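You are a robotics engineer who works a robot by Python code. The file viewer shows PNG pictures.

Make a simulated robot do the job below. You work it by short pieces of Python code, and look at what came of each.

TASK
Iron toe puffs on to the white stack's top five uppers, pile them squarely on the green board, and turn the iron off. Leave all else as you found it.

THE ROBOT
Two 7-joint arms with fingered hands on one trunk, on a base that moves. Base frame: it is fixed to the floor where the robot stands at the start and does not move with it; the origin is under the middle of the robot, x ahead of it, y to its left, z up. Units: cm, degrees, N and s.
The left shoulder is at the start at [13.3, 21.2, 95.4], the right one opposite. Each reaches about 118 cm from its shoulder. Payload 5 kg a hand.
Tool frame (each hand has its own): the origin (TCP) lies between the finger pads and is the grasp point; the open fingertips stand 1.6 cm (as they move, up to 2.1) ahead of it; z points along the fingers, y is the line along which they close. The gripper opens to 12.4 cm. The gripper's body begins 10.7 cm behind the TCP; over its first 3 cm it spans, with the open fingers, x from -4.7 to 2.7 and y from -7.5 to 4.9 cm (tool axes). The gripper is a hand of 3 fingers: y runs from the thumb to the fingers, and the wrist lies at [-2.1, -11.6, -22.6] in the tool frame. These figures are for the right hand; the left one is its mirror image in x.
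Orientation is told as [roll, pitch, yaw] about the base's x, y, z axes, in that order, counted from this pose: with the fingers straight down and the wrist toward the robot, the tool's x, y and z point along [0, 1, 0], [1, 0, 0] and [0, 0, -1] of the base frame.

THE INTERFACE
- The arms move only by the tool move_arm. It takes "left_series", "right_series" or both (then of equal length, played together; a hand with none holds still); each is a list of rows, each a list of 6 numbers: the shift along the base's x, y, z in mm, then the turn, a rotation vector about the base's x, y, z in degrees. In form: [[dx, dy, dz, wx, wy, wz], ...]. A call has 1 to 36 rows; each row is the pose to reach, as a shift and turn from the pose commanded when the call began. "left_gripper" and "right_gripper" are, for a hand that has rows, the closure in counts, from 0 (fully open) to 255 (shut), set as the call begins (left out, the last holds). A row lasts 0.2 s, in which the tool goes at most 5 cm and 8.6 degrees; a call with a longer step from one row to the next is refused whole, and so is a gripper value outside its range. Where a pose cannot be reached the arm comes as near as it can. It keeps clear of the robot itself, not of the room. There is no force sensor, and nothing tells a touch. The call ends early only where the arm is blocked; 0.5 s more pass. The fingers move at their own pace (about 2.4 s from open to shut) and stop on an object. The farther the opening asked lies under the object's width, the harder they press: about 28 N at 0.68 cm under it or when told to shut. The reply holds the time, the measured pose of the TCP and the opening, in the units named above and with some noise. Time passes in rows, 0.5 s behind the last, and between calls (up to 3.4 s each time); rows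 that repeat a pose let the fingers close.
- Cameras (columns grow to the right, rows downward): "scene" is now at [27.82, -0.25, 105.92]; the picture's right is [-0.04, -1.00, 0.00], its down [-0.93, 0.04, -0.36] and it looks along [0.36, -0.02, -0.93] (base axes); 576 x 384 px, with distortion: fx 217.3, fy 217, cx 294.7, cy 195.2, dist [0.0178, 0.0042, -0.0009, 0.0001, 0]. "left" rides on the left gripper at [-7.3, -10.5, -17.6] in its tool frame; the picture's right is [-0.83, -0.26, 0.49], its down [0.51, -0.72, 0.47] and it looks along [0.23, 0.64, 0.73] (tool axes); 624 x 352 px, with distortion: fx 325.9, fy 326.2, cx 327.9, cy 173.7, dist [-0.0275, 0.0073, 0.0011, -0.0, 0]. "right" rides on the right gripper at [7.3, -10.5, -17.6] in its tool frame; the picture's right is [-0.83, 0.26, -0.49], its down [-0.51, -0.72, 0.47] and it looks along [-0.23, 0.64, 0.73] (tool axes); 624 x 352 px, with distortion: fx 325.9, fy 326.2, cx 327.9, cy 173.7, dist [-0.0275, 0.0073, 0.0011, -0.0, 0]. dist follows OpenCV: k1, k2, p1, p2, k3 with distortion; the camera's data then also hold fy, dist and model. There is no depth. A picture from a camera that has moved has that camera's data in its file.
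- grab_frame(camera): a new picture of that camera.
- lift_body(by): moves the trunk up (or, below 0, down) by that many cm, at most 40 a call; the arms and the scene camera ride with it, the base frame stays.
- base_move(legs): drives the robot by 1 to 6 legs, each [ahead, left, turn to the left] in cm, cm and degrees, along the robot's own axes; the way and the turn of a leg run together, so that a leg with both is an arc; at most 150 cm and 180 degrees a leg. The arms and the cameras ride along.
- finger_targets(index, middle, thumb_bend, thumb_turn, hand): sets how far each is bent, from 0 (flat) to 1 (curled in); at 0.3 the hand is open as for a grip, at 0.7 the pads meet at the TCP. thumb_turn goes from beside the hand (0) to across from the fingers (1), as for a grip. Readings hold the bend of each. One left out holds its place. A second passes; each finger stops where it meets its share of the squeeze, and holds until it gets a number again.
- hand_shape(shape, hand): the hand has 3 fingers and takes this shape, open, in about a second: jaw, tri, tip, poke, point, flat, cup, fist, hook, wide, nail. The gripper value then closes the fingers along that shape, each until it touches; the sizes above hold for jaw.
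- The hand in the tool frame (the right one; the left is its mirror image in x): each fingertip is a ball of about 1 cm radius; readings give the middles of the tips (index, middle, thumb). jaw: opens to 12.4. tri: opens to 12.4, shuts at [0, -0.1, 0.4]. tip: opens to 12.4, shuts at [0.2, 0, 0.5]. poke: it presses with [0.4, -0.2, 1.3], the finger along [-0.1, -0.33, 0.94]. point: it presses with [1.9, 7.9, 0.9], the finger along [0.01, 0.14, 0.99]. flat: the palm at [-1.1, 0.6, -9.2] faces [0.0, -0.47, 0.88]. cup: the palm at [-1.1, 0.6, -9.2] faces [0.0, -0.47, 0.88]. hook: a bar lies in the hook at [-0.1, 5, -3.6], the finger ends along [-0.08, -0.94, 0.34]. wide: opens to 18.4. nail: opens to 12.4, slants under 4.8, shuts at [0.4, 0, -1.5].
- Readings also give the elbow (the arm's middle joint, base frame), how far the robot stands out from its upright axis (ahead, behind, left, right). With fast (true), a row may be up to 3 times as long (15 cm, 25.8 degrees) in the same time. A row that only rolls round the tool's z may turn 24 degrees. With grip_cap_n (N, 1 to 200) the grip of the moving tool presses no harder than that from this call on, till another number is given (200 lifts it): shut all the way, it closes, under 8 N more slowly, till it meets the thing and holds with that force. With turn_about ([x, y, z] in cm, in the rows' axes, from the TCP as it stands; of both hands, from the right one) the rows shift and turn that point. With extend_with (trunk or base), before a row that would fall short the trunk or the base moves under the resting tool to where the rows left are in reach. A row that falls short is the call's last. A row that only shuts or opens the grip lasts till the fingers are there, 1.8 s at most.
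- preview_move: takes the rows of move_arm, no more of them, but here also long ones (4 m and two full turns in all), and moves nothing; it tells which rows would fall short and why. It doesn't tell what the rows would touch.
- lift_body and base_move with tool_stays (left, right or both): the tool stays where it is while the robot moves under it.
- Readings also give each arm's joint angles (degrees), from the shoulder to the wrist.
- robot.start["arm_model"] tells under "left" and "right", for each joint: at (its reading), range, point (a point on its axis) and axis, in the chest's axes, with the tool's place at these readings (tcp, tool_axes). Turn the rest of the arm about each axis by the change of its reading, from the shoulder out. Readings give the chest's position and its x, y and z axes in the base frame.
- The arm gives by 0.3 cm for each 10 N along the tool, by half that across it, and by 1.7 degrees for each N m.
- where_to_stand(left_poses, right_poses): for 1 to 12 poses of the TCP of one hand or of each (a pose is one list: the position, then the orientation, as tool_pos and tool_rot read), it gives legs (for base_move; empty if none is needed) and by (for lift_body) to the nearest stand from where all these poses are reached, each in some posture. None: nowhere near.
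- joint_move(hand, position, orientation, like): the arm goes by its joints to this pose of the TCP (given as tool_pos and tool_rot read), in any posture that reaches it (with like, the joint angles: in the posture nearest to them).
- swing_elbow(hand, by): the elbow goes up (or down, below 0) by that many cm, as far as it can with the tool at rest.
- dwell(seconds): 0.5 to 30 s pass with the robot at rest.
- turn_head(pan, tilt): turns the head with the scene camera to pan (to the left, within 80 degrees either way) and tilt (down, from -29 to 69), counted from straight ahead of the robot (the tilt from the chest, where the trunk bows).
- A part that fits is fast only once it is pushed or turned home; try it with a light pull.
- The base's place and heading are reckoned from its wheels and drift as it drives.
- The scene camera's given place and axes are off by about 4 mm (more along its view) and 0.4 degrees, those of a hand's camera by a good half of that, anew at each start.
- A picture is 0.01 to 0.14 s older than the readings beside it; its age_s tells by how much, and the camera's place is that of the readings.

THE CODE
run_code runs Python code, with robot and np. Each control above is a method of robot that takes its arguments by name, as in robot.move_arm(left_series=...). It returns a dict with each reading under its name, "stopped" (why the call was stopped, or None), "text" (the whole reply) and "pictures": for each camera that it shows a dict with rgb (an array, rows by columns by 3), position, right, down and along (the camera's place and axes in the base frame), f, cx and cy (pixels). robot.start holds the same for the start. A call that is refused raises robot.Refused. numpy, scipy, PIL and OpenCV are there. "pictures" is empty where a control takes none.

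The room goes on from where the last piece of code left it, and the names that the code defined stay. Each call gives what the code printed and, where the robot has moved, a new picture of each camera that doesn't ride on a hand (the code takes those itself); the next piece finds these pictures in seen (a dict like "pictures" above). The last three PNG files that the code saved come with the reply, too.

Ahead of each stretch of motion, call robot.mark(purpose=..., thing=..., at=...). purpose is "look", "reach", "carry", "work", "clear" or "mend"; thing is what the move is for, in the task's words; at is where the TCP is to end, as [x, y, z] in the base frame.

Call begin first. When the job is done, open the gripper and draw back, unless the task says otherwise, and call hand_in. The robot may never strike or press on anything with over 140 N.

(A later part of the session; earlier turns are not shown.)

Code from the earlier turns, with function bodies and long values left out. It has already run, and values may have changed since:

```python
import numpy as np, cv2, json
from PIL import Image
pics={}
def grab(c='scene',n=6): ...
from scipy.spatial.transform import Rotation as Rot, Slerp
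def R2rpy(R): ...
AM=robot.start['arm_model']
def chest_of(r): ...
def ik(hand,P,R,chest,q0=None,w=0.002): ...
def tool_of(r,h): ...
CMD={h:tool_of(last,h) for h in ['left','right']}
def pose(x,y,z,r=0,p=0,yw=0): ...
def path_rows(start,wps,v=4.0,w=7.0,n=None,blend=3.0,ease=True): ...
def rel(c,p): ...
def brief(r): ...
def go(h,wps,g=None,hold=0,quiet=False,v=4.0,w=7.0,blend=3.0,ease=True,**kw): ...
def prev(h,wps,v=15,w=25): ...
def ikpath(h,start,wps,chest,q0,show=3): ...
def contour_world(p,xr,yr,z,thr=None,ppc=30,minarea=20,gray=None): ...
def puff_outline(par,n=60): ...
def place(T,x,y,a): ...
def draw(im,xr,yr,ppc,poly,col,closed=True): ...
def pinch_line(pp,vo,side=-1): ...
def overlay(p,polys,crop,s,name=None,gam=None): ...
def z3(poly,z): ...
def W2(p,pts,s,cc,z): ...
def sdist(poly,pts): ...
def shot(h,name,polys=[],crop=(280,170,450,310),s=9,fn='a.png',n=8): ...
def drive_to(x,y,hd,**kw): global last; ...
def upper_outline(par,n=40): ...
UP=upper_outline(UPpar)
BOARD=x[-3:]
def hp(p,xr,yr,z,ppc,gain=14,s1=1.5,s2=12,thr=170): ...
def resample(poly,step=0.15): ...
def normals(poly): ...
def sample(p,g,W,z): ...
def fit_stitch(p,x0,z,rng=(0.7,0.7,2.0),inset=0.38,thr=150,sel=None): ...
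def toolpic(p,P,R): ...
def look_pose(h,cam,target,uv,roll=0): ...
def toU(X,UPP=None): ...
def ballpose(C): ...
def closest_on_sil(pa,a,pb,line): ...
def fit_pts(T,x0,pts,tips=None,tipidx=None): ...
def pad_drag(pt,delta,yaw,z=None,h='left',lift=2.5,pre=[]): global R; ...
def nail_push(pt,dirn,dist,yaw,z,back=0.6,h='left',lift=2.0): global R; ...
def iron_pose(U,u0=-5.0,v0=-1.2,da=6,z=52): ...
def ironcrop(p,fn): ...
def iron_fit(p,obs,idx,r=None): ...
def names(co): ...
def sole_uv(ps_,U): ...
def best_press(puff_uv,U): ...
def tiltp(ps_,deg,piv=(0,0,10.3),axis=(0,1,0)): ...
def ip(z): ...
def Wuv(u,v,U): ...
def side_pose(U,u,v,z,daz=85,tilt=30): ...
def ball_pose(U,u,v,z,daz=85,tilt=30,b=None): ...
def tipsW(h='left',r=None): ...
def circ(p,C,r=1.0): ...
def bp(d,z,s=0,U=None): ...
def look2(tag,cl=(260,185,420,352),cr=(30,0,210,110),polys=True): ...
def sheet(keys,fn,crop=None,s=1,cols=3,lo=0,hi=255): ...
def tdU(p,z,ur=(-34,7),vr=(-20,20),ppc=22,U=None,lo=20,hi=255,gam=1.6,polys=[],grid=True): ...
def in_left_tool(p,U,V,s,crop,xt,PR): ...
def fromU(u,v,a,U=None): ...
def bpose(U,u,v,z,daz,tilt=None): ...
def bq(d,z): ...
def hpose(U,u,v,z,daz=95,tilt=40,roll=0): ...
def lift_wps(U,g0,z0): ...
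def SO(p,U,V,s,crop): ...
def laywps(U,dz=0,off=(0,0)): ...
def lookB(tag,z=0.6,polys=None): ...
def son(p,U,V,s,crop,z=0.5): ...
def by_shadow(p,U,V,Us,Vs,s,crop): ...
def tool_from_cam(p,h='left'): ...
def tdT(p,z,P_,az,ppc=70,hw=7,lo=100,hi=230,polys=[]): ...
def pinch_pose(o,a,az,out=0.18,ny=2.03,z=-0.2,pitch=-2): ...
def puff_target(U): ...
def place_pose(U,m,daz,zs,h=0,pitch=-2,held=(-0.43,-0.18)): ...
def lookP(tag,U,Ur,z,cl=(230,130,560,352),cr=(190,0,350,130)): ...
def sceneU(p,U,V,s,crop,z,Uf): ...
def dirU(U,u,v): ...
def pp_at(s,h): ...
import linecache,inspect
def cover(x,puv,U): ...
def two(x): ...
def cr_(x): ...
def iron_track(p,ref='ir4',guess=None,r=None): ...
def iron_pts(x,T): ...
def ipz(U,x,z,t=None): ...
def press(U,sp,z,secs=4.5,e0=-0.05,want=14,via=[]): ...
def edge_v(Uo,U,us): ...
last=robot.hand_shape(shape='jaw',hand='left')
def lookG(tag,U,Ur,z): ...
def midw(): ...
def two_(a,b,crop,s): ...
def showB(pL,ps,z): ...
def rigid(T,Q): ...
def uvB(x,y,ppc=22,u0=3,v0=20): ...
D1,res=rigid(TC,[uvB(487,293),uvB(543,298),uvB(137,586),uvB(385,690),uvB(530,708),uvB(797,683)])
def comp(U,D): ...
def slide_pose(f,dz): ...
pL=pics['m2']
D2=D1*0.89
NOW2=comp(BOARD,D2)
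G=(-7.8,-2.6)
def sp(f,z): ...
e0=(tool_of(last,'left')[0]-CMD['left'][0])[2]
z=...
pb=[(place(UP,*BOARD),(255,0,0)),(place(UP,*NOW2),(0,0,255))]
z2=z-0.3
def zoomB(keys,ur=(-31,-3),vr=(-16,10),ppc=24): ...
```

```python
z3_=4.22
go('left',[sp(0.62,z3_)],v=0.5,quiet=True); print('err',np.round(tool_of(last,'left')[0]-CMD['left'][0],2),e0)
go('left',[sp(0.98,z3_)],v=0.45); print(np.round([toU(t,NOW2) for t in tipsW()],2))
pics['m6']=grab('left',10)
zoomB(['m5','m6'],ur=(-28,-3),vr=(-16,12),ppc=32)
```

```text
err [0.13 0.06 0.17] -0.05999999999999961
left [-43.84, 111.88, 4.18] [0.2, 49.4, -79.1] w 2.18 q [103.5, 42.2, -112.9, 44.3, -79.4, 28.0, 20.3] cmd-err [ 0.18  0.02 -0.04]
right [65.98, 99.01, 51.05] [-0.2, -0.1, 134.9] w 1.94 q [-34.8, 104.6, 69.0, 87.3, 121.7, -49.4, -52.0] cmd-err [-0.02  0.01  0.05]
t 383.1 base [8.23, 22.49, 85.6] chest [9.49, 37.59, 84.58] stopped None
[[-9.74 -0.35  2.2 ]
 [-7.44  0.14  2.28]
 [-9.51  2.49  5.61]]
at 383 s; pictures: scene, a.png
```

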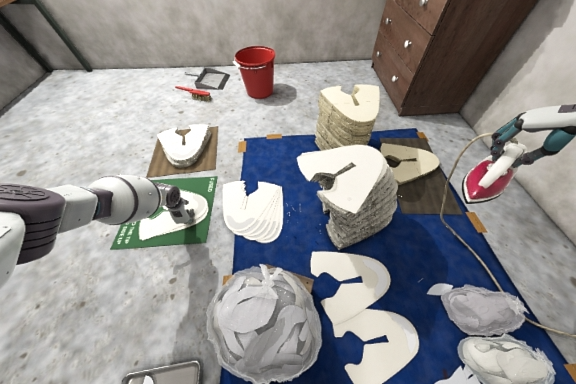

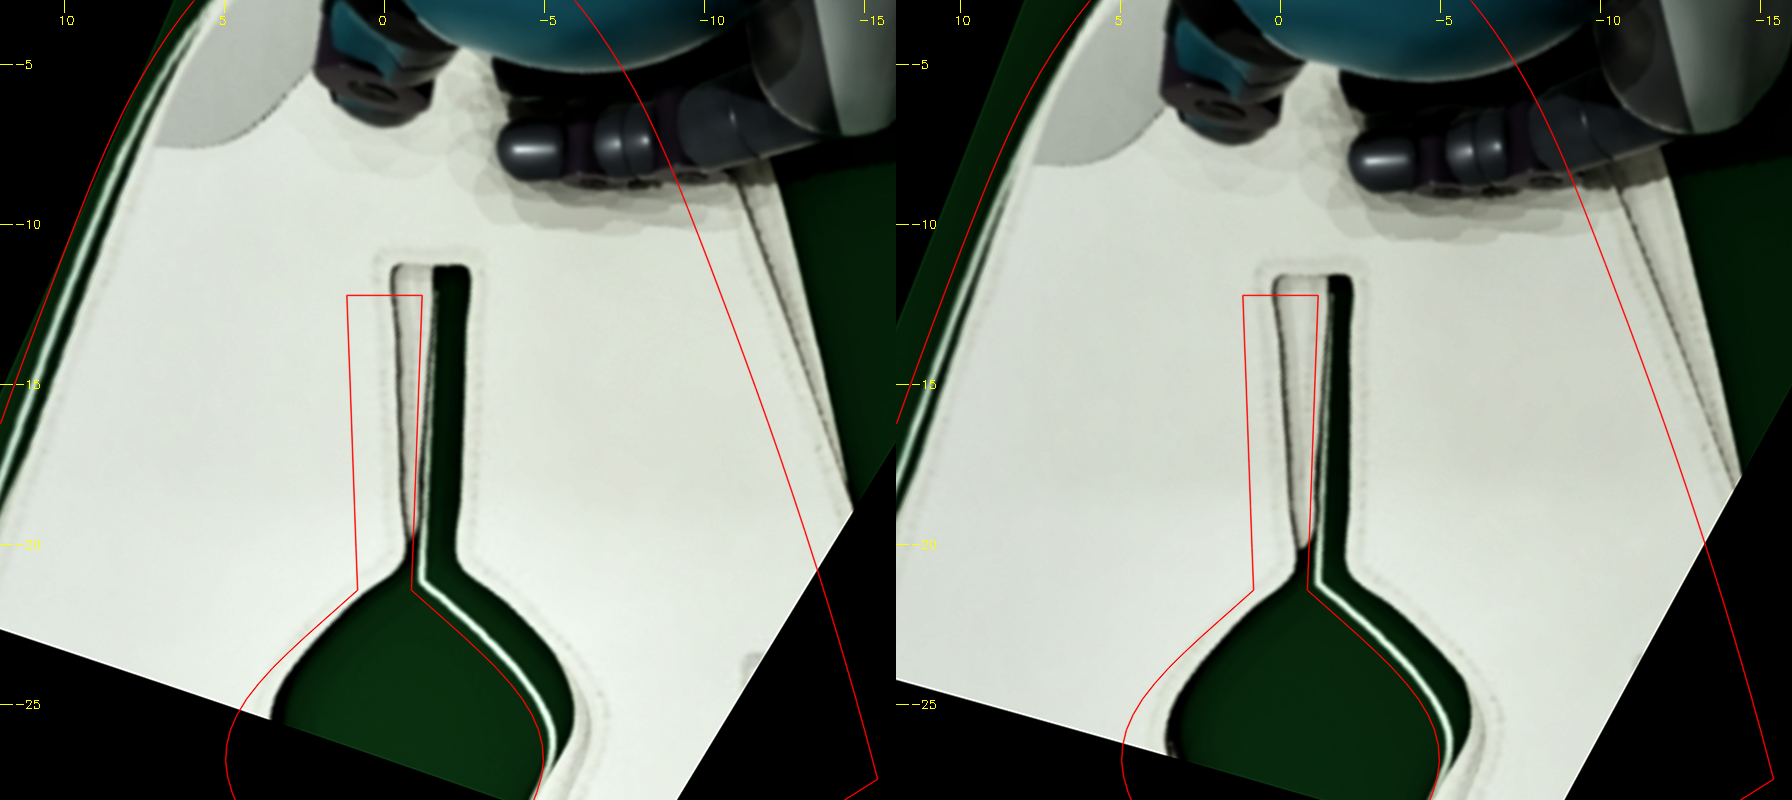

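```python
go('left',[sp(0.98,3.9),sp(0.45,3.9)],v=0.5,blend=0.1); print(np.round([toU(t,NOW2) for t in tipsW()],2))
pics['m7']=grab('left',10)
zoomB(['m6','m7'],ur=(-30,-1),vr=(-16,12),ppc=32)
```

```text
left [-43.44, 110.32, 4.2] [0.2, 50.3, -82.4] w 2.11 q [103.9, 44.3, -114.4, 48.9, -82.4, 25.5, 21.0] cmd-err [-0.13  0.3   0.3 ]
right [66.0, 98.99, 51.05] [-0.2, -0.1, 134.9] w 1.94 q [-34.8, 104.6, 69.0, 87.3, 121.7, -49.4, -52.0] cmd-err [ 0.   -0.01  0.05]
t 385.0 base [8.23, 22.49, 85.6] chest [9.51, 37.56, 84.58] stopped None
[[-9.35 -1.83  2.2 ]
 [-6.91 -1.33  2.49]
 [-8.94  0.94  5.66]]
at 385 s; pictures: scene, a.png
```

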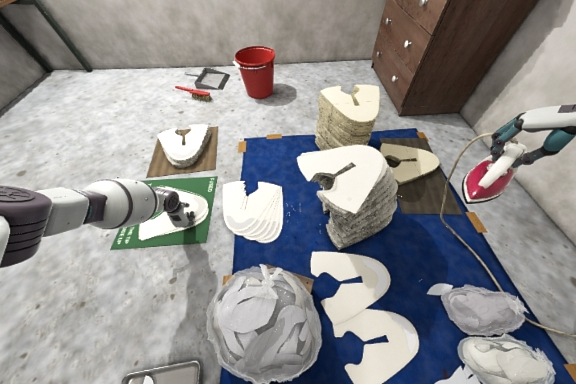

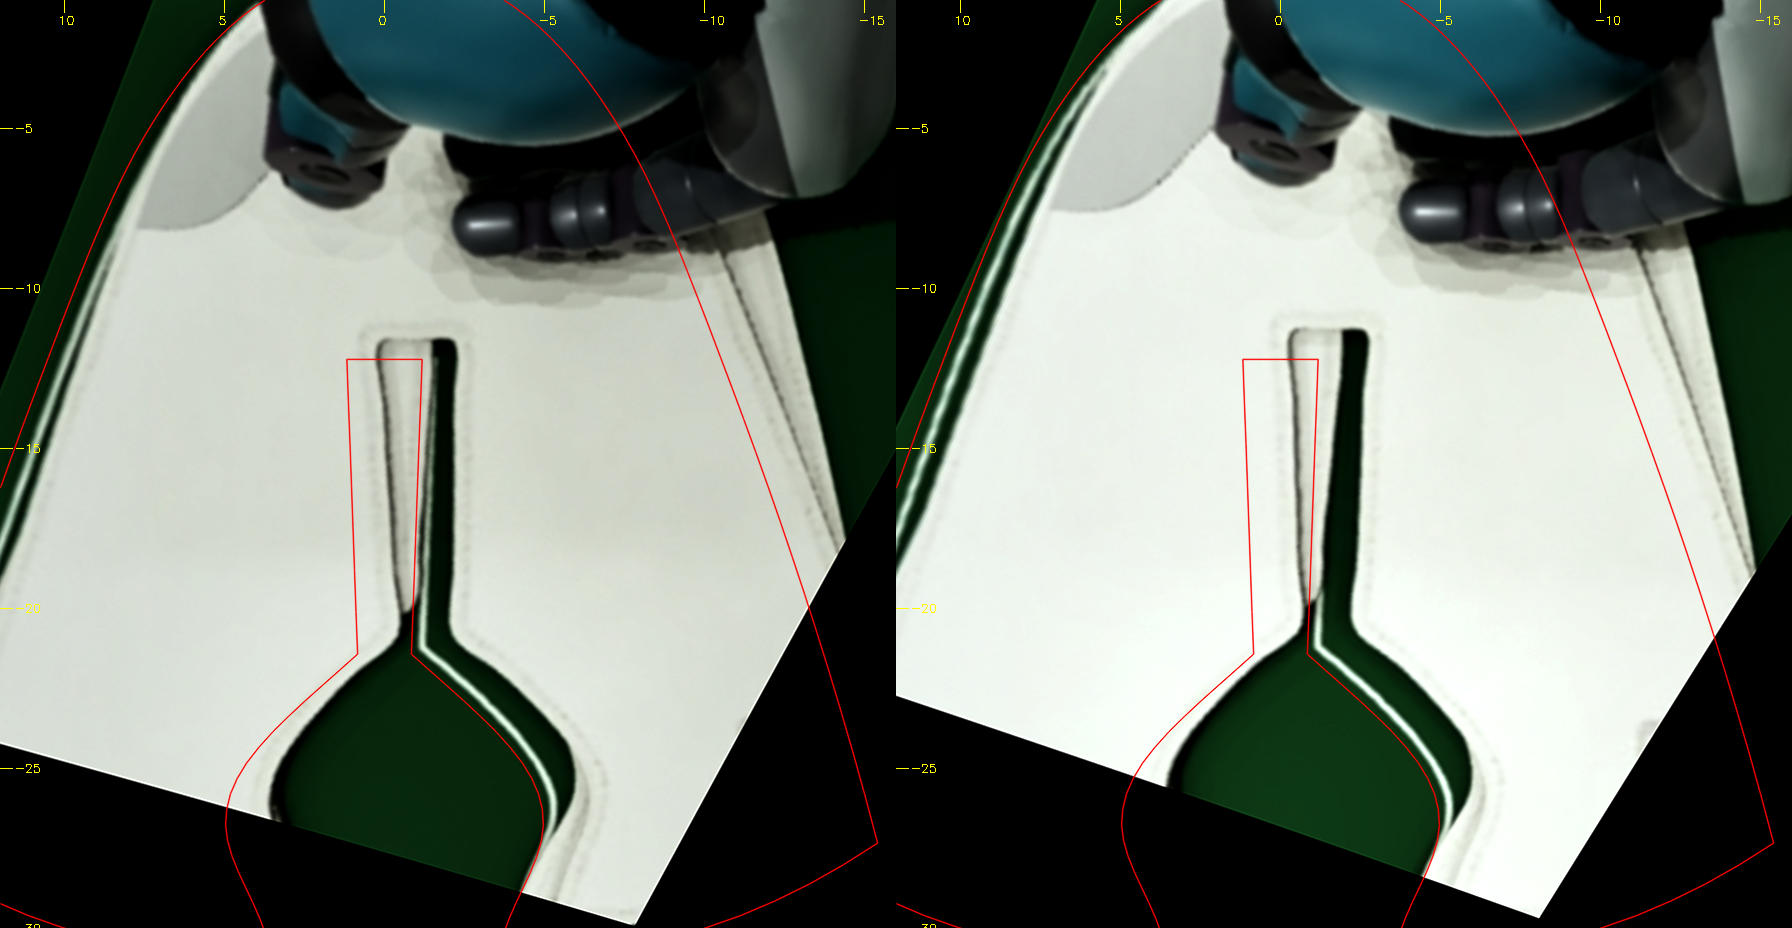

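```python
am=robot.start['arm_model']['left']; print([ (j['range']) for j in am['joints']] if 'joints' in am else am.keys())
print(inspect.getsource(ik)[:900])
def vpose(U,u,v,z,daz,pitch=0,roll=0):
    c=Wuv(u,v,U); return pose(c[0],c[1],z,roll,pitch,U[2]+daz)
for daz,pit,rol in [(90,0,0),(90,5,0),(100,5,0),(90,-8,0)]:
  for v in (-4,1):
    tgt=vpose(BOARD,-13,v,1.0,daz,pit,rol)
    w=[(CMD['left'][0]+[0,0,6],CMD['left'][1]),vpose(BOARD,-11,-6,12,-40,20),vpose(BOARD,-12,-5,10,30,5),tgt]
    rows=path_rows(CMD['left'],w,v=15,w=20,ease=False,blend=0.1)
    t=robot.preview_move(left_series=[rel(CMD['left'],p) for p in rows])['text']; print(daz,pit,v,len(rows),t.split('left fingertips')[0][:520])
```

```text
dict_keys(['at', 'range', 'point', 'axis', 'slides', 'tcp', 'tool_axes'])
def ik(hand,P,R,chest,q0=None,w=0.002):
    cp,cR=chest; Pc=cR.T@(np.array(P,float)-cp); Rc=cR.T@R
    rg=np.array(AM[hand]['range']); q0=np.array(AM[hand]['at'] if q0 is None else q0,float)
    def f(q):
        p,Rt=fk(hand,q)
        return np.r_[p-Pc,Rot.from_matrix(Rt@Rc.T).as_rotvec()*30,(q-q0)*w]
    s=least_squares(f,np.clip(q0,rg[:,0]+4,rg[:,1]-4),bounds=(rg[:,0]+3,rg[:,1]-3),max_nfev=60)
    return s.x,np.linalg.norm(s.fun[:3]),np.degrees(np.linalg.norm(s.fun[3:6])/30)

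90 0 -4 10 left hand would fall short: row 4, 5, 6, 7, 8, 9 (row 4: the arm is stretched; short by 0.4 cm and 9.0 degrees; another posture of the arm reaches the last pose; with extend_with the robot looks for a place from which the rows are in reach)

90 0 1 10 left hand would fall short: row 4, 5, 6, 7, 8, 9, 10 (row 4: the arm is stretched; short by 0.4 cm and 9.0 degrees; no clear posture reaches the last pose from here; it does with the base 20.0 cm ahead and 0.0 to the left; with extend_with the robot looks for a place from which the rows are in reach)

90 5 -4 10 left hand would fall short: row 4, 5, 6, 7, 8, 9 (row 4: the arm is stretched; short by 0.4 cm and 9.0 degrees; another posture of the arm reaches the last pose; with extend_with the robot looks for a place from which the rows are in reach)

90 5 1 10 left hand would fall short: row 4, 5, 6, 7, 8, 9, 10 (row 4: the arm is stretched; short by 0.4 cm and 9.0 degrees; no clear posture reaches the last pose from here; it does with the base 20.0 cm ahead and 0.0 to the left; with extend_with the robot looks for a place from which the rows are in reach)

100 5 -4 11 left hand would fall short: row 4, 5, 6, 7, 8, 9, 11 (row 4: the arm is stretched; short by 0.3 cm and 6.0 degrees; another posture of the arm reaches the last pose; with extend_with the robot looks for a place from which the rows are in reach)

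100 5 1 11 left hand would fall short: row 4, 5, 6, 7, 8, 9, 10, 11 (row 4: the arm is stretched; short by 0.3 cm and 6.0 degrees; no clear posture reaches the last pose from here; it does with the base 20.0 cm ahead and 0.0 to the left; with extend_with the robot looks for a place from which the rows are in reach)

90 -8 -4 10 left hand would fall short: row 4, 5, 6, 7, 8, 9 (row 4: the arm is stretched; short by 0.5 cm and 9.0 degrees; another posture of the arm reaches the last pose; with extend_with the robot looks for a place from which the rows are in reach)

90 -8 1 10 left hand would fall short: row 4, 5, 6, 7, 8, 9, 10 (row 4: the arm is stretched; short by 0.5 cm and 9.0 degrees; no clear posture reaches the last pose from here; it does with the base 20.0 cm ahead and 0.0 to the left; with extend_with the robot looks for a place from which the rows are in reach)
at 385 s; pictures: scene
```

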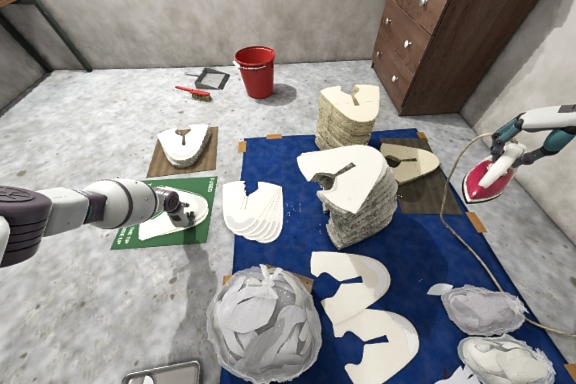

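```python
print(AM['left']['range'])
ch=chest_of(last); q0=np.array(last['left_joints']) if 'left_joints' in last else None; print([k for k in last if k.startswith('left')])
pts=np.array(AM['left']['point']); print(np.round(pts,1), np.linalg.norm(pts[3]-pts[1]),np.linalg.norm(pts[5]-pts[3]))
```

```text
[[-66.0, 170.0], [-23.0, 147.0], [-147.0, 147.0], [2.0, 144.0], [-164.0, 164.0], [-115.0, 115.0], [-172.0, 172.0]]
['left_tool_pos', 'left_tool_rot', 'left_gripper_width', 'left_shape', 'left_bend', 'left_fingertips', 'left_joint angles', 'left_elbow', "left joints allow a turn about the tool's z of"]
[[  2.   12.8   0. ]
 [  2.   21.2   0. ]
 [  9.6  25.7 -11.3]
 [ 30.3  35.4 -36. ]
 [ 42.9  31.5 -29.8]
 [ 64.3  21.2 -11.3]
 [ 69.7  21.2 -12.3]] 47.97707577583277 44.306606730825145
at 385 s; pictures: none, as the robot has not moved
```

```python
q0=np.array(last['left_joint angles']); print(q0,last["left joints allow a turn about the tool's z of"])
up_=(CMD['left'][0]+[0,0,5],CMD['left'][1])
tgt=vpose(BOARD,-13.5,-3.8,1.0,92,-4,0)
for nm,sg in (('thumb to heel',1),('thumb to toe',-1)):
    print(nm)
    w=[up_,hpose(BOARD,-10,-9,12,98,45,60*sg),hpose(BOARD,-11,-9,12,98,60,120*sg),hpose(BOARD,-12.5,-6,7,95,78,170*sg),tgt]
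    ikpath('left',CMD['left'],w,ch,q0,show=4)
    rows=path_rows(CMD['left'],w,v=15,w=20,ease=False,blend=0.1)
    print(robot.preview_move(left_series=[rel(CMD['left'],p) for p in rows])['text'].split('left fingertips')[0][:420])
```

```text
[ 103.9   44.3 -114.4   48.9  -82.4   25.5   21. ] [100.0, -100.0]
thumb to heel
0 [-43. 110.   8.] [  1.  50. -81.] [ 109.   49. -117.   57.  -87.   27.   28.] err 0.0 0.0 dq 9 el [-43.  72.  65.]
4 [-44. 108.  10.] [ 28.  41. -40.] [ 101.   56. -101.   60.  -63.   27.   21.] err 0.0 0.0 dq 7 el [-47.  67.  65.]
8 [-46. 106.  12.] [ 40.  22. -11.] [ 88.  61. -83.  61. -37.  28.  15.] err 0.0 0.0 dq 6 el [-50.  61.  64.]
12 [-46. 105.  12.] [38.  3. 13.] [ 79.  61. -71.  59. -17.  27.  21.] err 0.0 0.0 dq 5 el [-50.  58.  61.]
16 [-47. 105.  12.] [ 27. -14.  38.] [ 71.  60. -60.  59.   1.  22.  30.] err 0.0 0.0 dq 4 el [-50.  56.  59.]
20 [-48. 107.   9.] [ 12. -15.  70.] [ 71.  56. -58.  57.  13.   8.  43.] err 0.0 0.0 dq 4 el [-48.  57.  57.]
24 [-50. 110.   1.] [ 0. -4. 97.] [  92.   41. -103.   27.   27.    7.   82.] err 0.1 0.1 dq 34 el [-38.  69.  55.]
every row is in reach

thumb to toe
0 [-43. 110.   8.] [ -2.  50. -85.] [ 109.   48. -118.   58.  -90.   27.   29.] err 0.0 0.0 dq 9 el [-43.  72.  66.]
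4 [-45. 107.  11.] [ -30.   38. -124.] [ 117.   48. -130.   68. -120.   40.   41.] err 0.0 0.0 dq 6 el [-42.  74.  69.]
8 [-46. 105.  12.] [ -41.   17. -150.] [ 120.   44. -140.   73. -138.   53.   39.] err 0.0 0.0 dq 3 el [-41.  76.  70.]
12 [-46. 105.  12.] [ -36.   -3. -174.] [ 119.   44. -144.   74. -151.   58.   21.] err 0.0 0.0 dq 5 el [-40.  76.  69.]
16 [-47. 106.  11.] [-23. -16. 159.] [ 119.   44. -144.   72. -161.   56.   -3.] err 0.8 4.4 dq 7 el [-41.  76.  69.]
20 [-48. 107.   8.] [ -9. -15. 126.] [ 118.   44. -144.   62. -161.   33.  -34.] err 2.0 11.9 dq 8 el [-41.  76.  69.]
24 [-50. 110.   1.] [-0. -4. 97.] [  87.   44.  -83.   35.  -98.    2. -169.] err 0.9 2.0 dq 62 el [-40.  66.  55.]
left hand would fall short: row 7, 8, 9, 10 (row 7: joint 3, 5 at its end (1 is at the shoulder); short by 0.4 cm and 7.0 degrees; another posture of the arm reaches the last pose; with extend_with the robot looks for a place from which the rows are in reach)
at 385 s; pictures: scene
```

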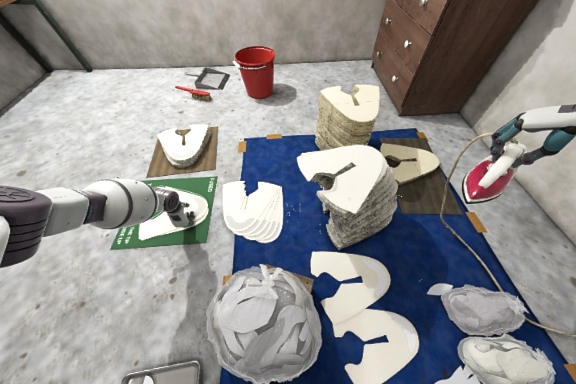

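```python
C0=CMD['left']
def turnB(C,c,deg,z):
    cw=np.r_[Wuv(c[0],c[1],BOARD),0]; Rz=Rot.from_euler('z',deg,degrees=True).as_matrix(); P_=cw+Rz@(C[0]-cw); P_[2]=z; return P_,Rz@C[1]
Cm=(tool_of(last,'left')[0],C0[1])
go('left',[turnB(Cm,(-24,-11),0,4.2)],v=0.5,quiet=True); print('err',np.round(tool_of(last,'left')[0]-CMD['left'][0],2))
go('left',[turnB(Cm,(-24,-11),-5,4.2)],v=0.4); print(np.round([toU(t,BOARD) for t in tipsW()],2))
pics['m8']=grab('left',10)
zoomB(['m7','m8'],ur=(-30,-1),vr=(-16,12),ppc=32)
```

```text
err [0.01 0.23 0.16]
left [-42.83, 109.04, 4.36] [0.3, 50.2, -87.5] w 2.21 q [104.0, 46.4, -114.5, 52.4, -83.6, 24.5, 17.3] cmd-err [-0.04  0.15  0.16]
right [66.0, 99.0, 51.05] [-0.2, -0.1, 134.9] w 1.94 q [-34.8, 104.6, 69.0, 87.3, 121.7, -49.4, -52.0] cmd-err [0.   0.   0.05]
t 387.5 base [8.23, 22.49, 85.6] chest [9.51, 37.58, 84.58] stopped None
[[-7.77 -6.46  2.36]
 [-5.27 -6.61  2.41]
 [-6.78 -3.83  5.82]]
at 388 s; pictures: scene, a.png
```

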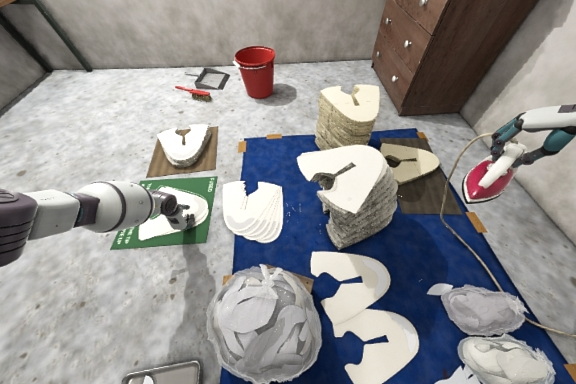

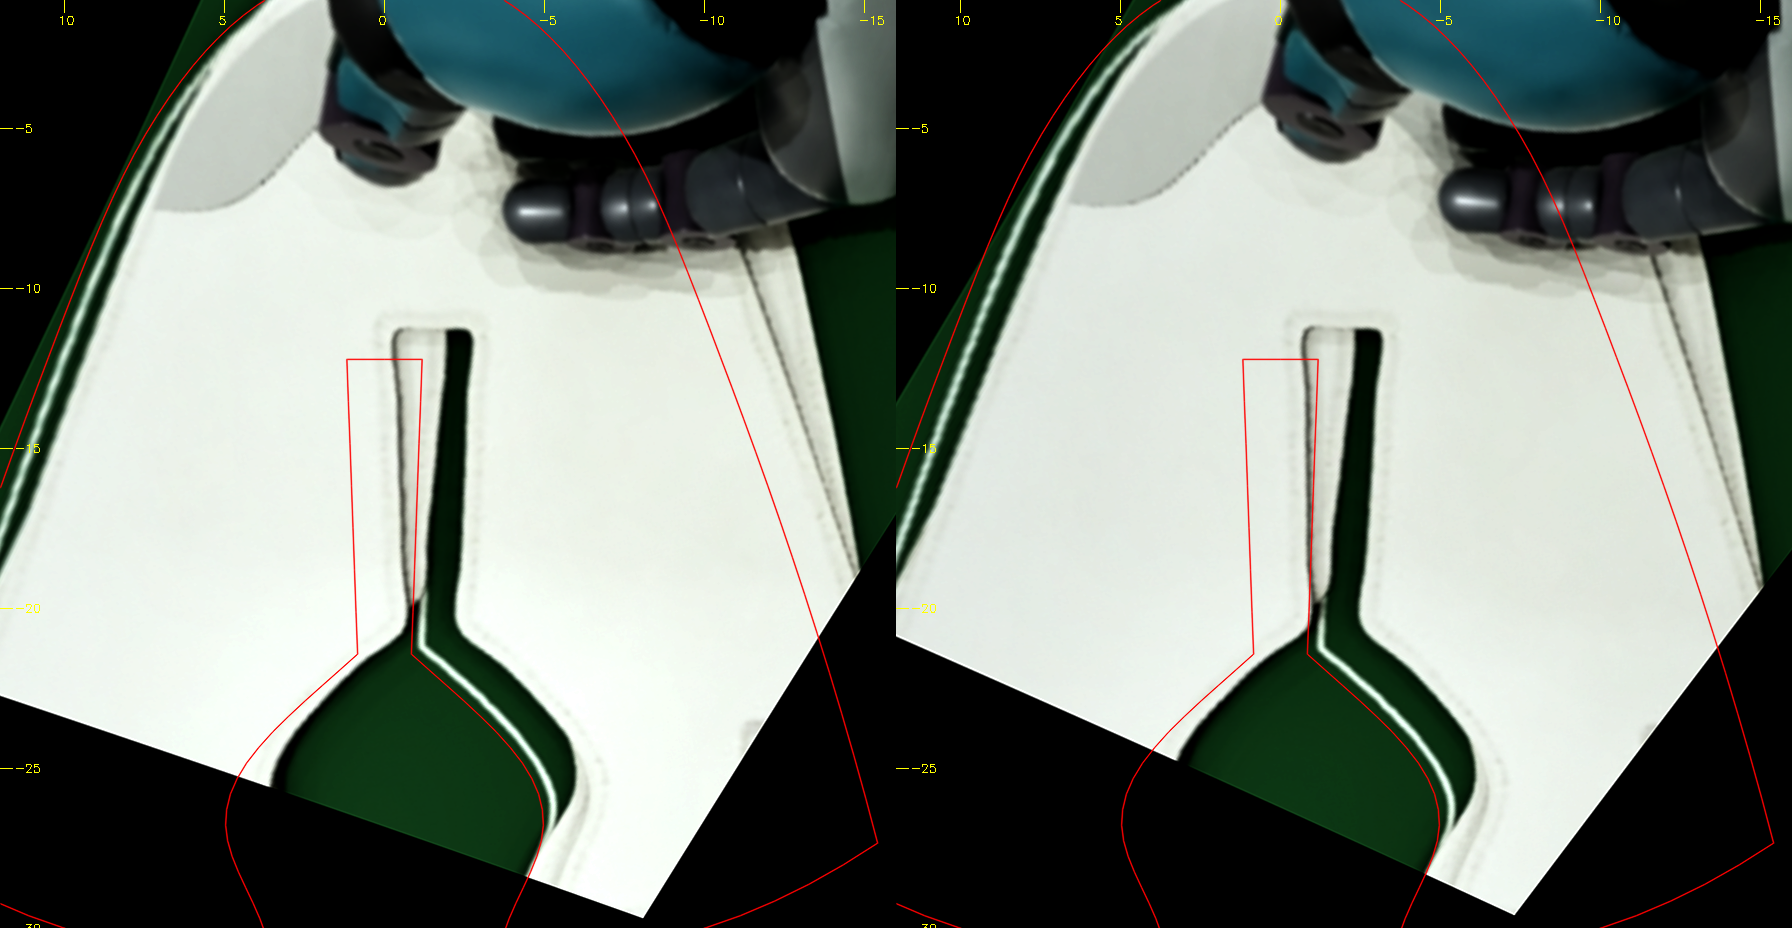

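```python
def npose(u,v,z,daz=100,pitch=5,lean=12,tip=(-0.35,2.45,-0.33)):
    R_=vpose(BOARD,0,0,0,daz,pitch)[1]; R_=R_@Rot.from_euler('y',lean,degrees=True).as_matrix()
    return np.r_[Wuv(u,v,BOARD),z]-R_@np.array(tip),R_
print(np.round(npose(-12,-2.5,0.5)[1][:,2],2))
up_=(CMD['left'][0]+[0,0,7],CMD['left'][1])
w=[up_,hpose(BOARD,-10,-9,13,98,45,60),hpose(BOARD,-11,-9,13,98,60,120),hpose(BOARD,-12,-7,10,98,76,168),npose(-12.2,-2.5,5.0)]
for ex in ([npose(-12.2,-2.5,0.4)],[npose(-25.5,-14,0.4,100,-5)],[npose(-3,-6,0.4,120,-5),npose(-5,-2,0.4,120,-5)]):
    rows=path_rows(CMD['left'],w+ex,v=15,w=20,ease=False,blend=0.1)
    print(robot.preview_move(left_series=[rel(CMD['left'],p) for p in rows])['text'].split('left fingertips')[0][:420])
```

```text
[-0.18 -0.14 -0.97]
every row is in reach

every row is in reach

every row is in reach
at 388 s; pictures: scene
```

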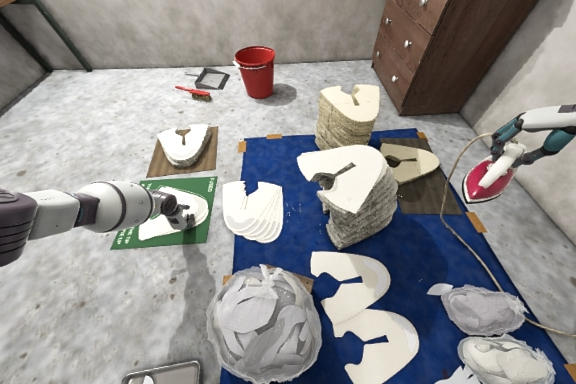

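```python
robot.mark(purpose='mend',thing='upper 2 (square it on upper 1)',at=[float(v) for v in np.round(npose(-12.2,-2.5,0.5)[0],1)])
go('left',w[:2],v=3,w=7.5,quiet=True)
last=robot.hand_shape(shape='nail',hand='left')
go('left',w[2:],g=175,v=3,w=8)
print(last['left_fingertips'])
pL=grab('left',10); pics['n0']=pL; ps=grab('scene',14); pics['sn0']=ps
showB(pL,ps,0.85); overlay(pL,[],(200,0,624,352),2.8,'b.png',gam=1.8)
```

```text
left [-48.27, 109.21, 4.77] [11.7, 5.1, 104.8] w 3.93 q [78.6, 43.4, -51.3, 47.0, 31.9, -33.5, 35.2] cmd-err [-0.08  0.06 -0.19]
right [66.0, 98.99, 50.97] [-0.2, -0.1, 135.0] w 1.9 q [-34.8, 104.6, 69.0, 87.3, 121.7, -49.4, -52.0] cmd-err [ 0.   -0.01 -0.03]
t 395.8 base [8.23, 22.49, 85.6] chest [9.48, 37.61, 84.59] stopped None
[[-0.41, 3.01, -1.52], [1.29, -0.44, -5.69], [-0.3, -2.99, -1.56]]
at 396 s; pictures: scene, a.png, b.png
```

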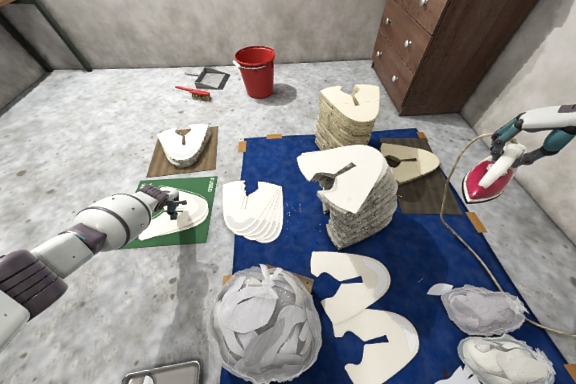

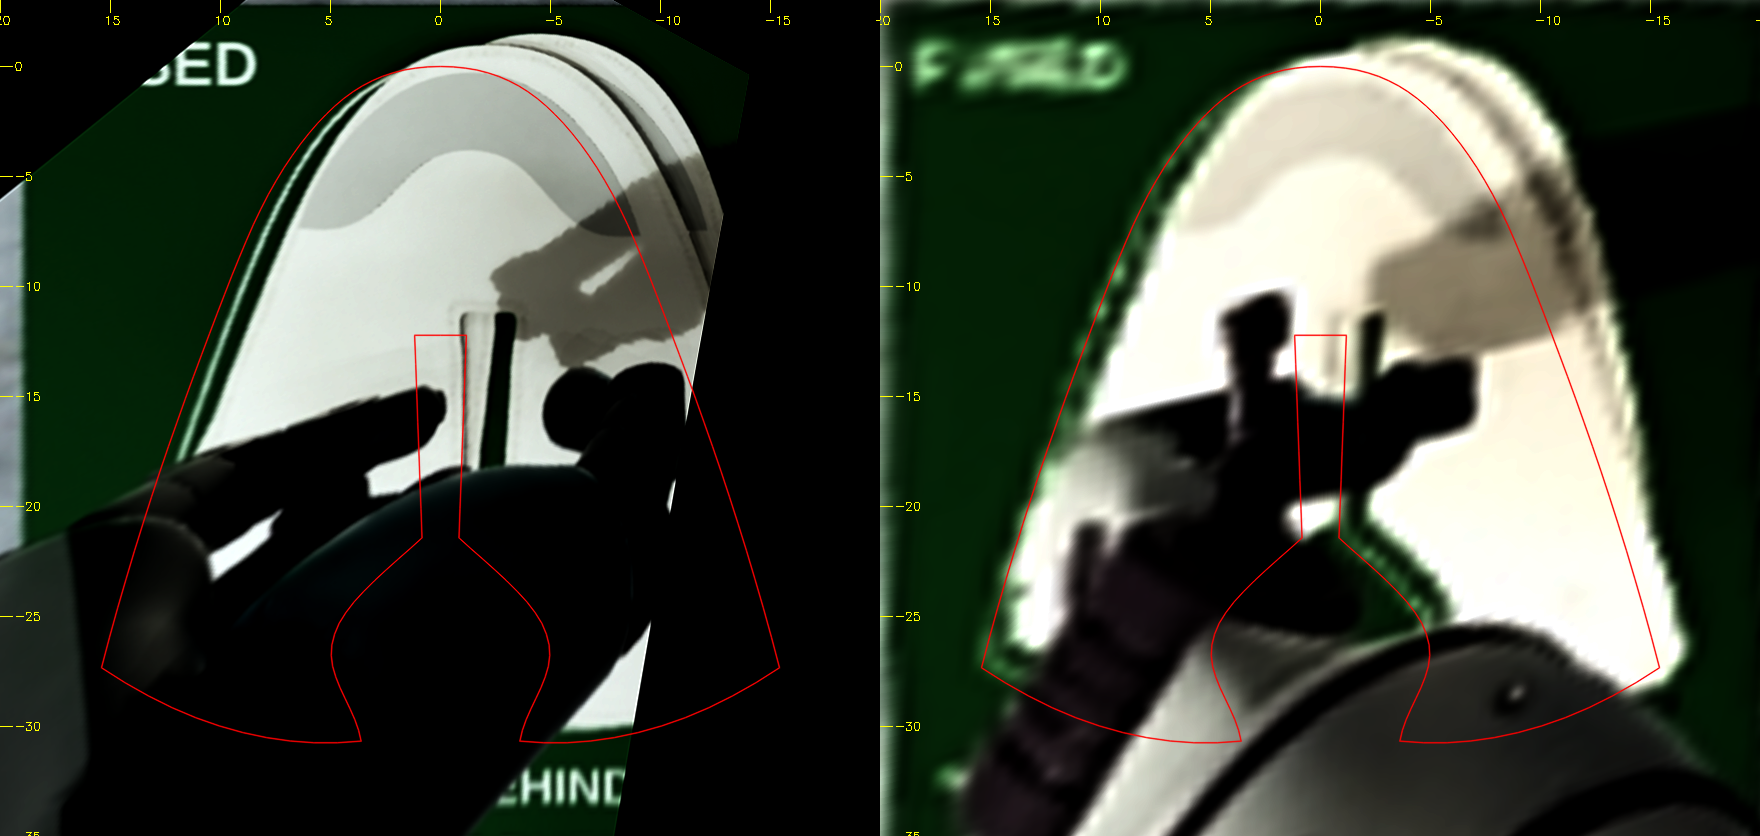

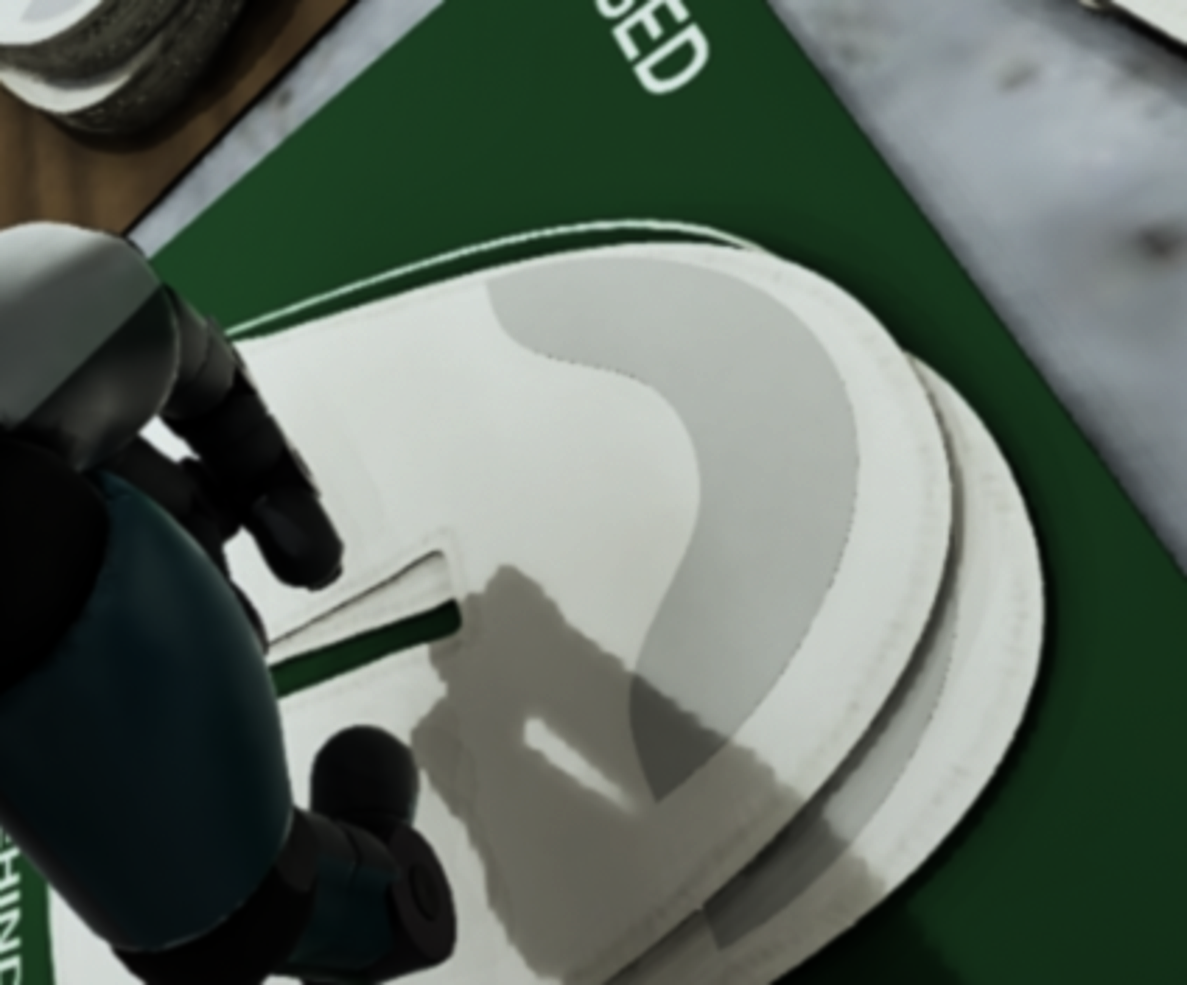

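```python
er=tool_of(last,'left')[0]-CMD['left'][0]
def np2(u,v,z,**k): P_,R_=npose(u,v,z,**k); return P_-er*[1,1,0.7],R_
go('left',[np2(-12.15,-2.7,1.5),np2(-12.15,-2.7,0.45)],v=0.9,blend=0.3)
pics['n1']=grab('left',6); P_,R_=tool_of(last,'left'); print(last['left_fingertips'],np.round(toU(P_+R_@[-0.35,2.5,-0.33],BOARD),2))
overlay(pics['n1'],[(circ(pics['n1'],t),(255,0,0)) for t in tipsW()[[0,2]]],(270,150,400,280),9,'b.png',gam=0.8)
```

```text
left [-47.97, 108.9, 0.33] [11.8, 5.0, 104.7] w 3.91 q [80.2, 37.6, -51.6, 35.3, 33.0, -27.2, 31.0] cmd-err [ 0.08 -0.   -0.22]
right [66.02, 98.99, 50.97] [-0.2, -0.1, 134.9] w 1.9 q [-34.8, 104.6, 69.0, 87.3, 121.7, -49.4, -52.0] cmd-err [ 0.02 -0.01 -0.03]
t 397.6 base [8.23, 22.49, 85.6] chest [9.49, 37.61, 84.59] stopped None
[[-0.41, 3.01, -1.52], [1.29, -0.44, -5.69], [-0.3, -2.99, -1.56]] [-11.99  -2.72   0.36]
at 398 s; pictures: scene, b.png
```

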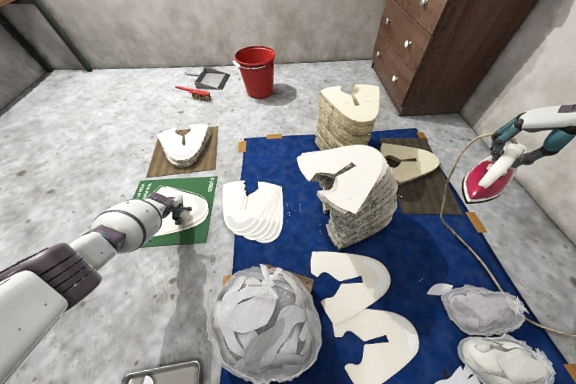

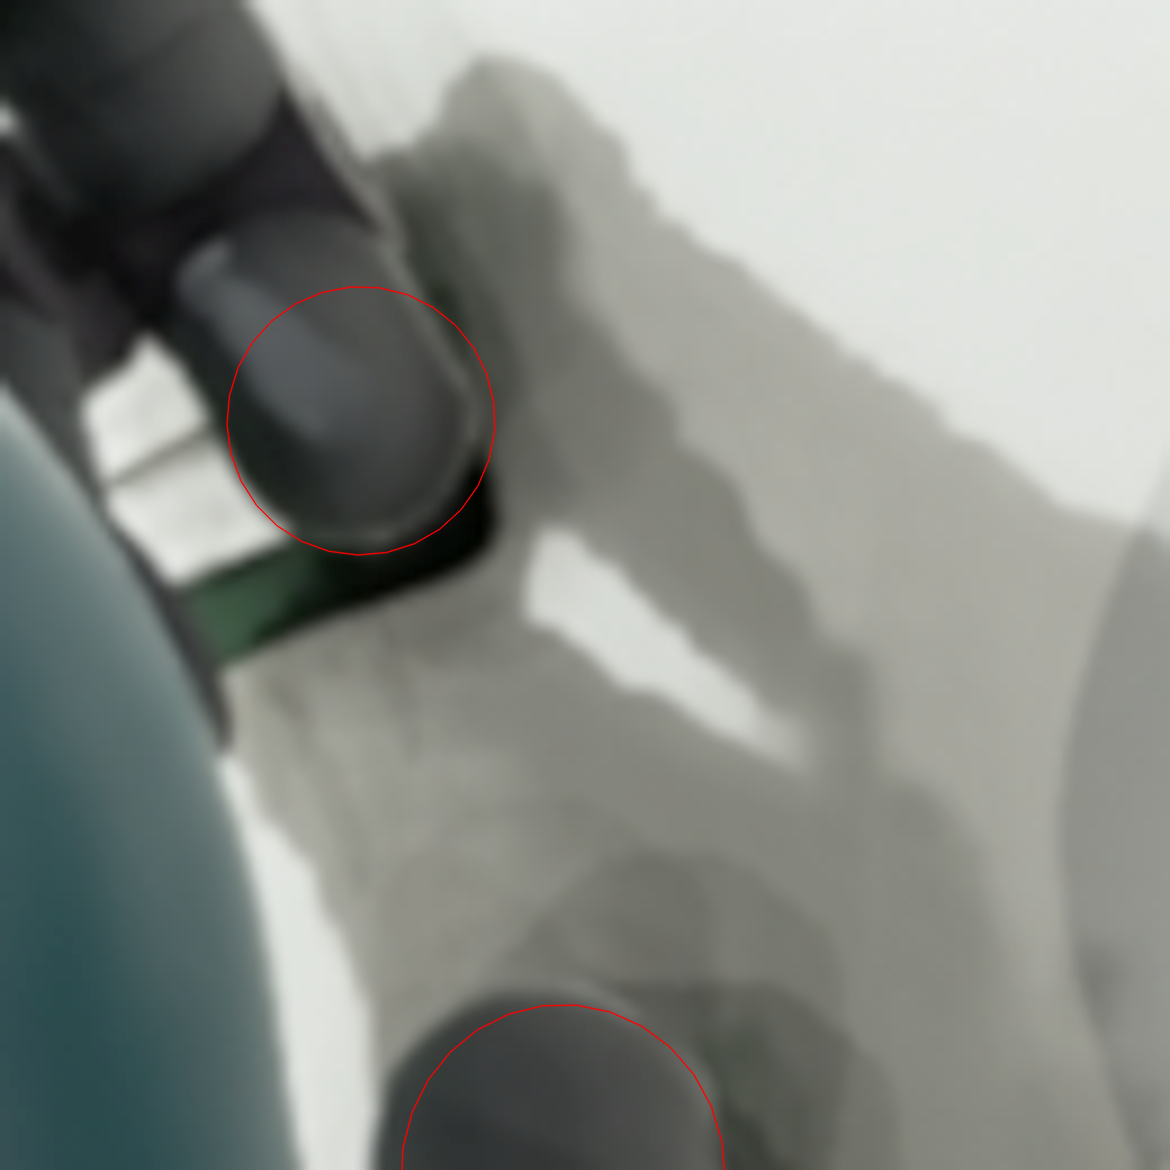

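```python
go('left',[np2(-12.05,-3.2,0.42),np2(-11.35,-4.8,0.42)],v=0.45,blend=0.2)
P_,R_=tool_of(last,'left'); print(last['left_fingertips'],np.round(toU(P_+R_@[-0.35,2.5,-0.33],BOARD),2))
pL=grab('left',8); pics['n2']=pL; ps=grab('scene',14); pics['sn2']=ps
showB(pL,ps,0.8); overlay(pL,[],(200,0,624,352),2.8,'b.png',gam=1.4)
```

```text
left [-47.03, 107.03, 0.48] [11.8, 4.9, 104.7] w 3.84 q [76.4, 40.3, -50.3, 43.2, 27.9, -29.9, 37.4] cmd-err [ 0.04  0.15 -0.04]
right [66.03, 98.98, 50.97] [-0.2, -0.1, 134.9] w 1.9 q [-34.8, 104.6, 69.0, 87.3, 121.7, -49.4, -52.0] cmd-err [ 0.03 -0.02 -0.03]
t 399.2 base [8.23, 22.49, 85.6] chest [9.49, 37.6, 84.59] stopped None
[[-0.39, 2.91, -1.34], [1.29, -0.44, -5.69], [-0.3, -2.99, -1.56]] [-11.22  -4.67   0.52]
at 399 s; pictures: scene, a.png, b.png
```

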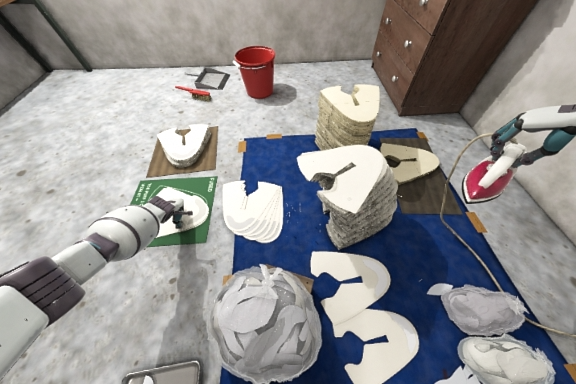

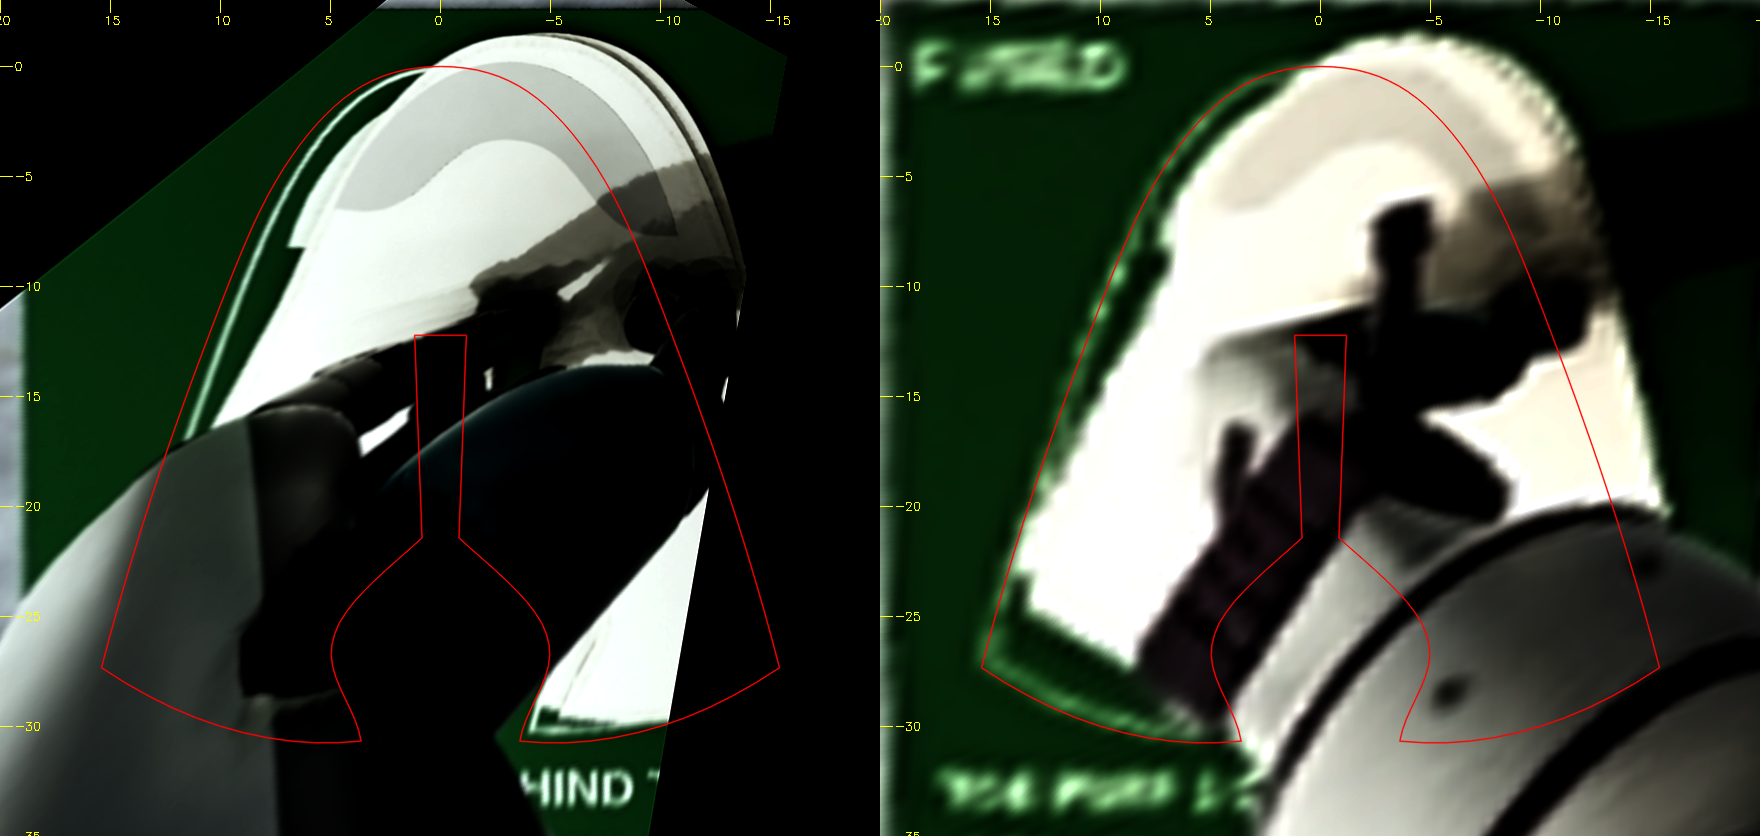

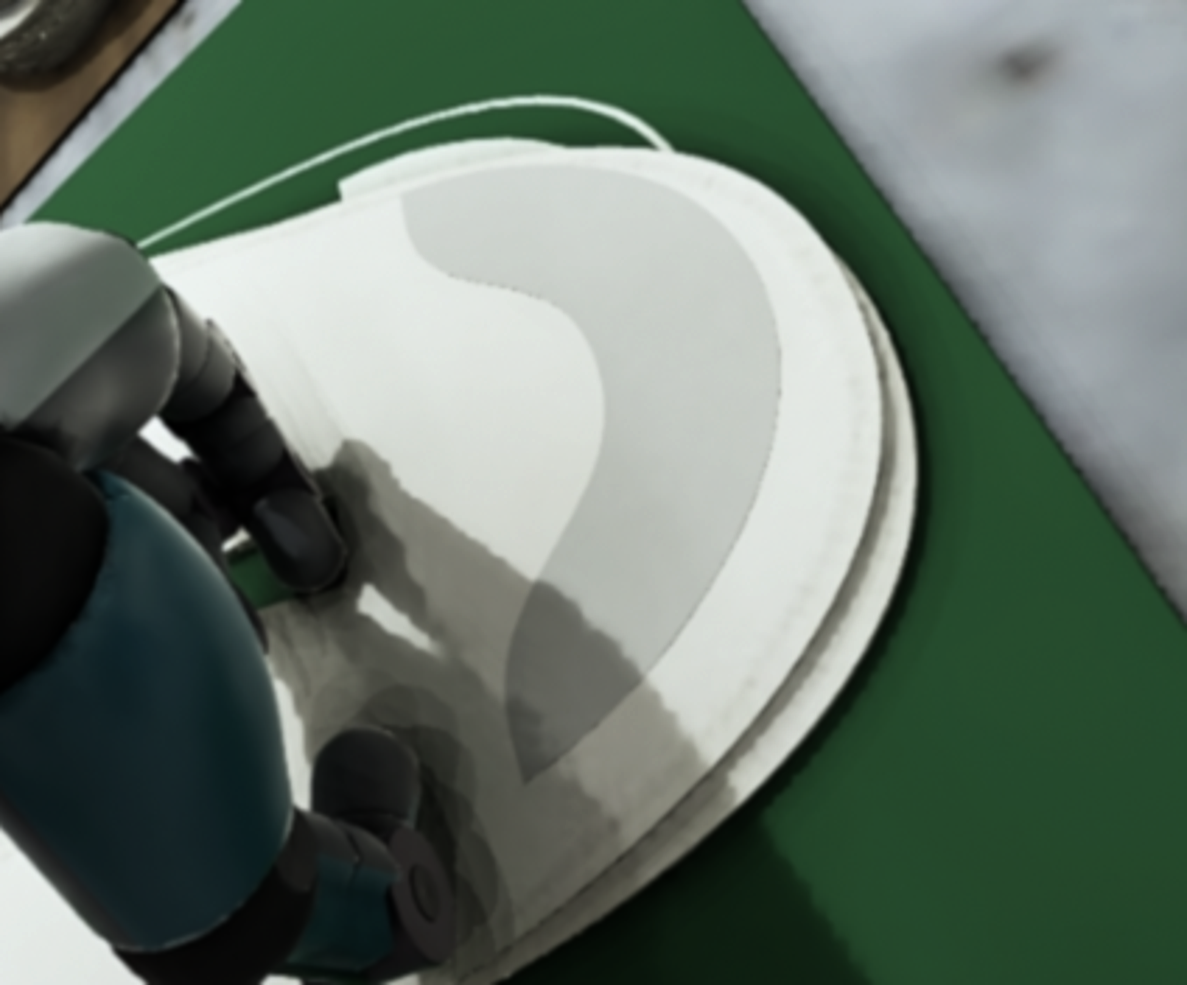

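```python
brief(last); print(CMD['left'][0],R2rpy(CMD['left'][1]))
pL=grab('left',10); pics['n2']=pL
Image.fromarray(tdU(pL,0.8,ur=(-16,4),vr=(-15,11),ppc=48,U=BOARD,polys=[(place(UP,*BOARD),(255,0,0))],gam=0.9,lo=20,hi=240)).save('a.png')
```

```text
left [-47.03, 107.03, 0.48] [11.8, 4.9, 104.7] w 3.84 q [76.4, 40.3, -50.3, 43.2, 27.9, -29.9, 37.4] cmd-err [ 0.04  0.15 -0.04]
right [66.03, 98.98, 50.97] [-0.2, -0.1, 134.9] w 1.9 q [-34.8, 104.6, 69.0, 87.3, 121.7, -49.4, -52.0] cmd-err [ 0.03 -0.02 -0.03]
t 399.2 base [8.23, 22.49, 85.6] chest [9.49, 37.6, 84.59] stopped None
[-47.07 106.88   0.52] [ 12.     5.   105.05]
at 399 s; pictures: a.png
```

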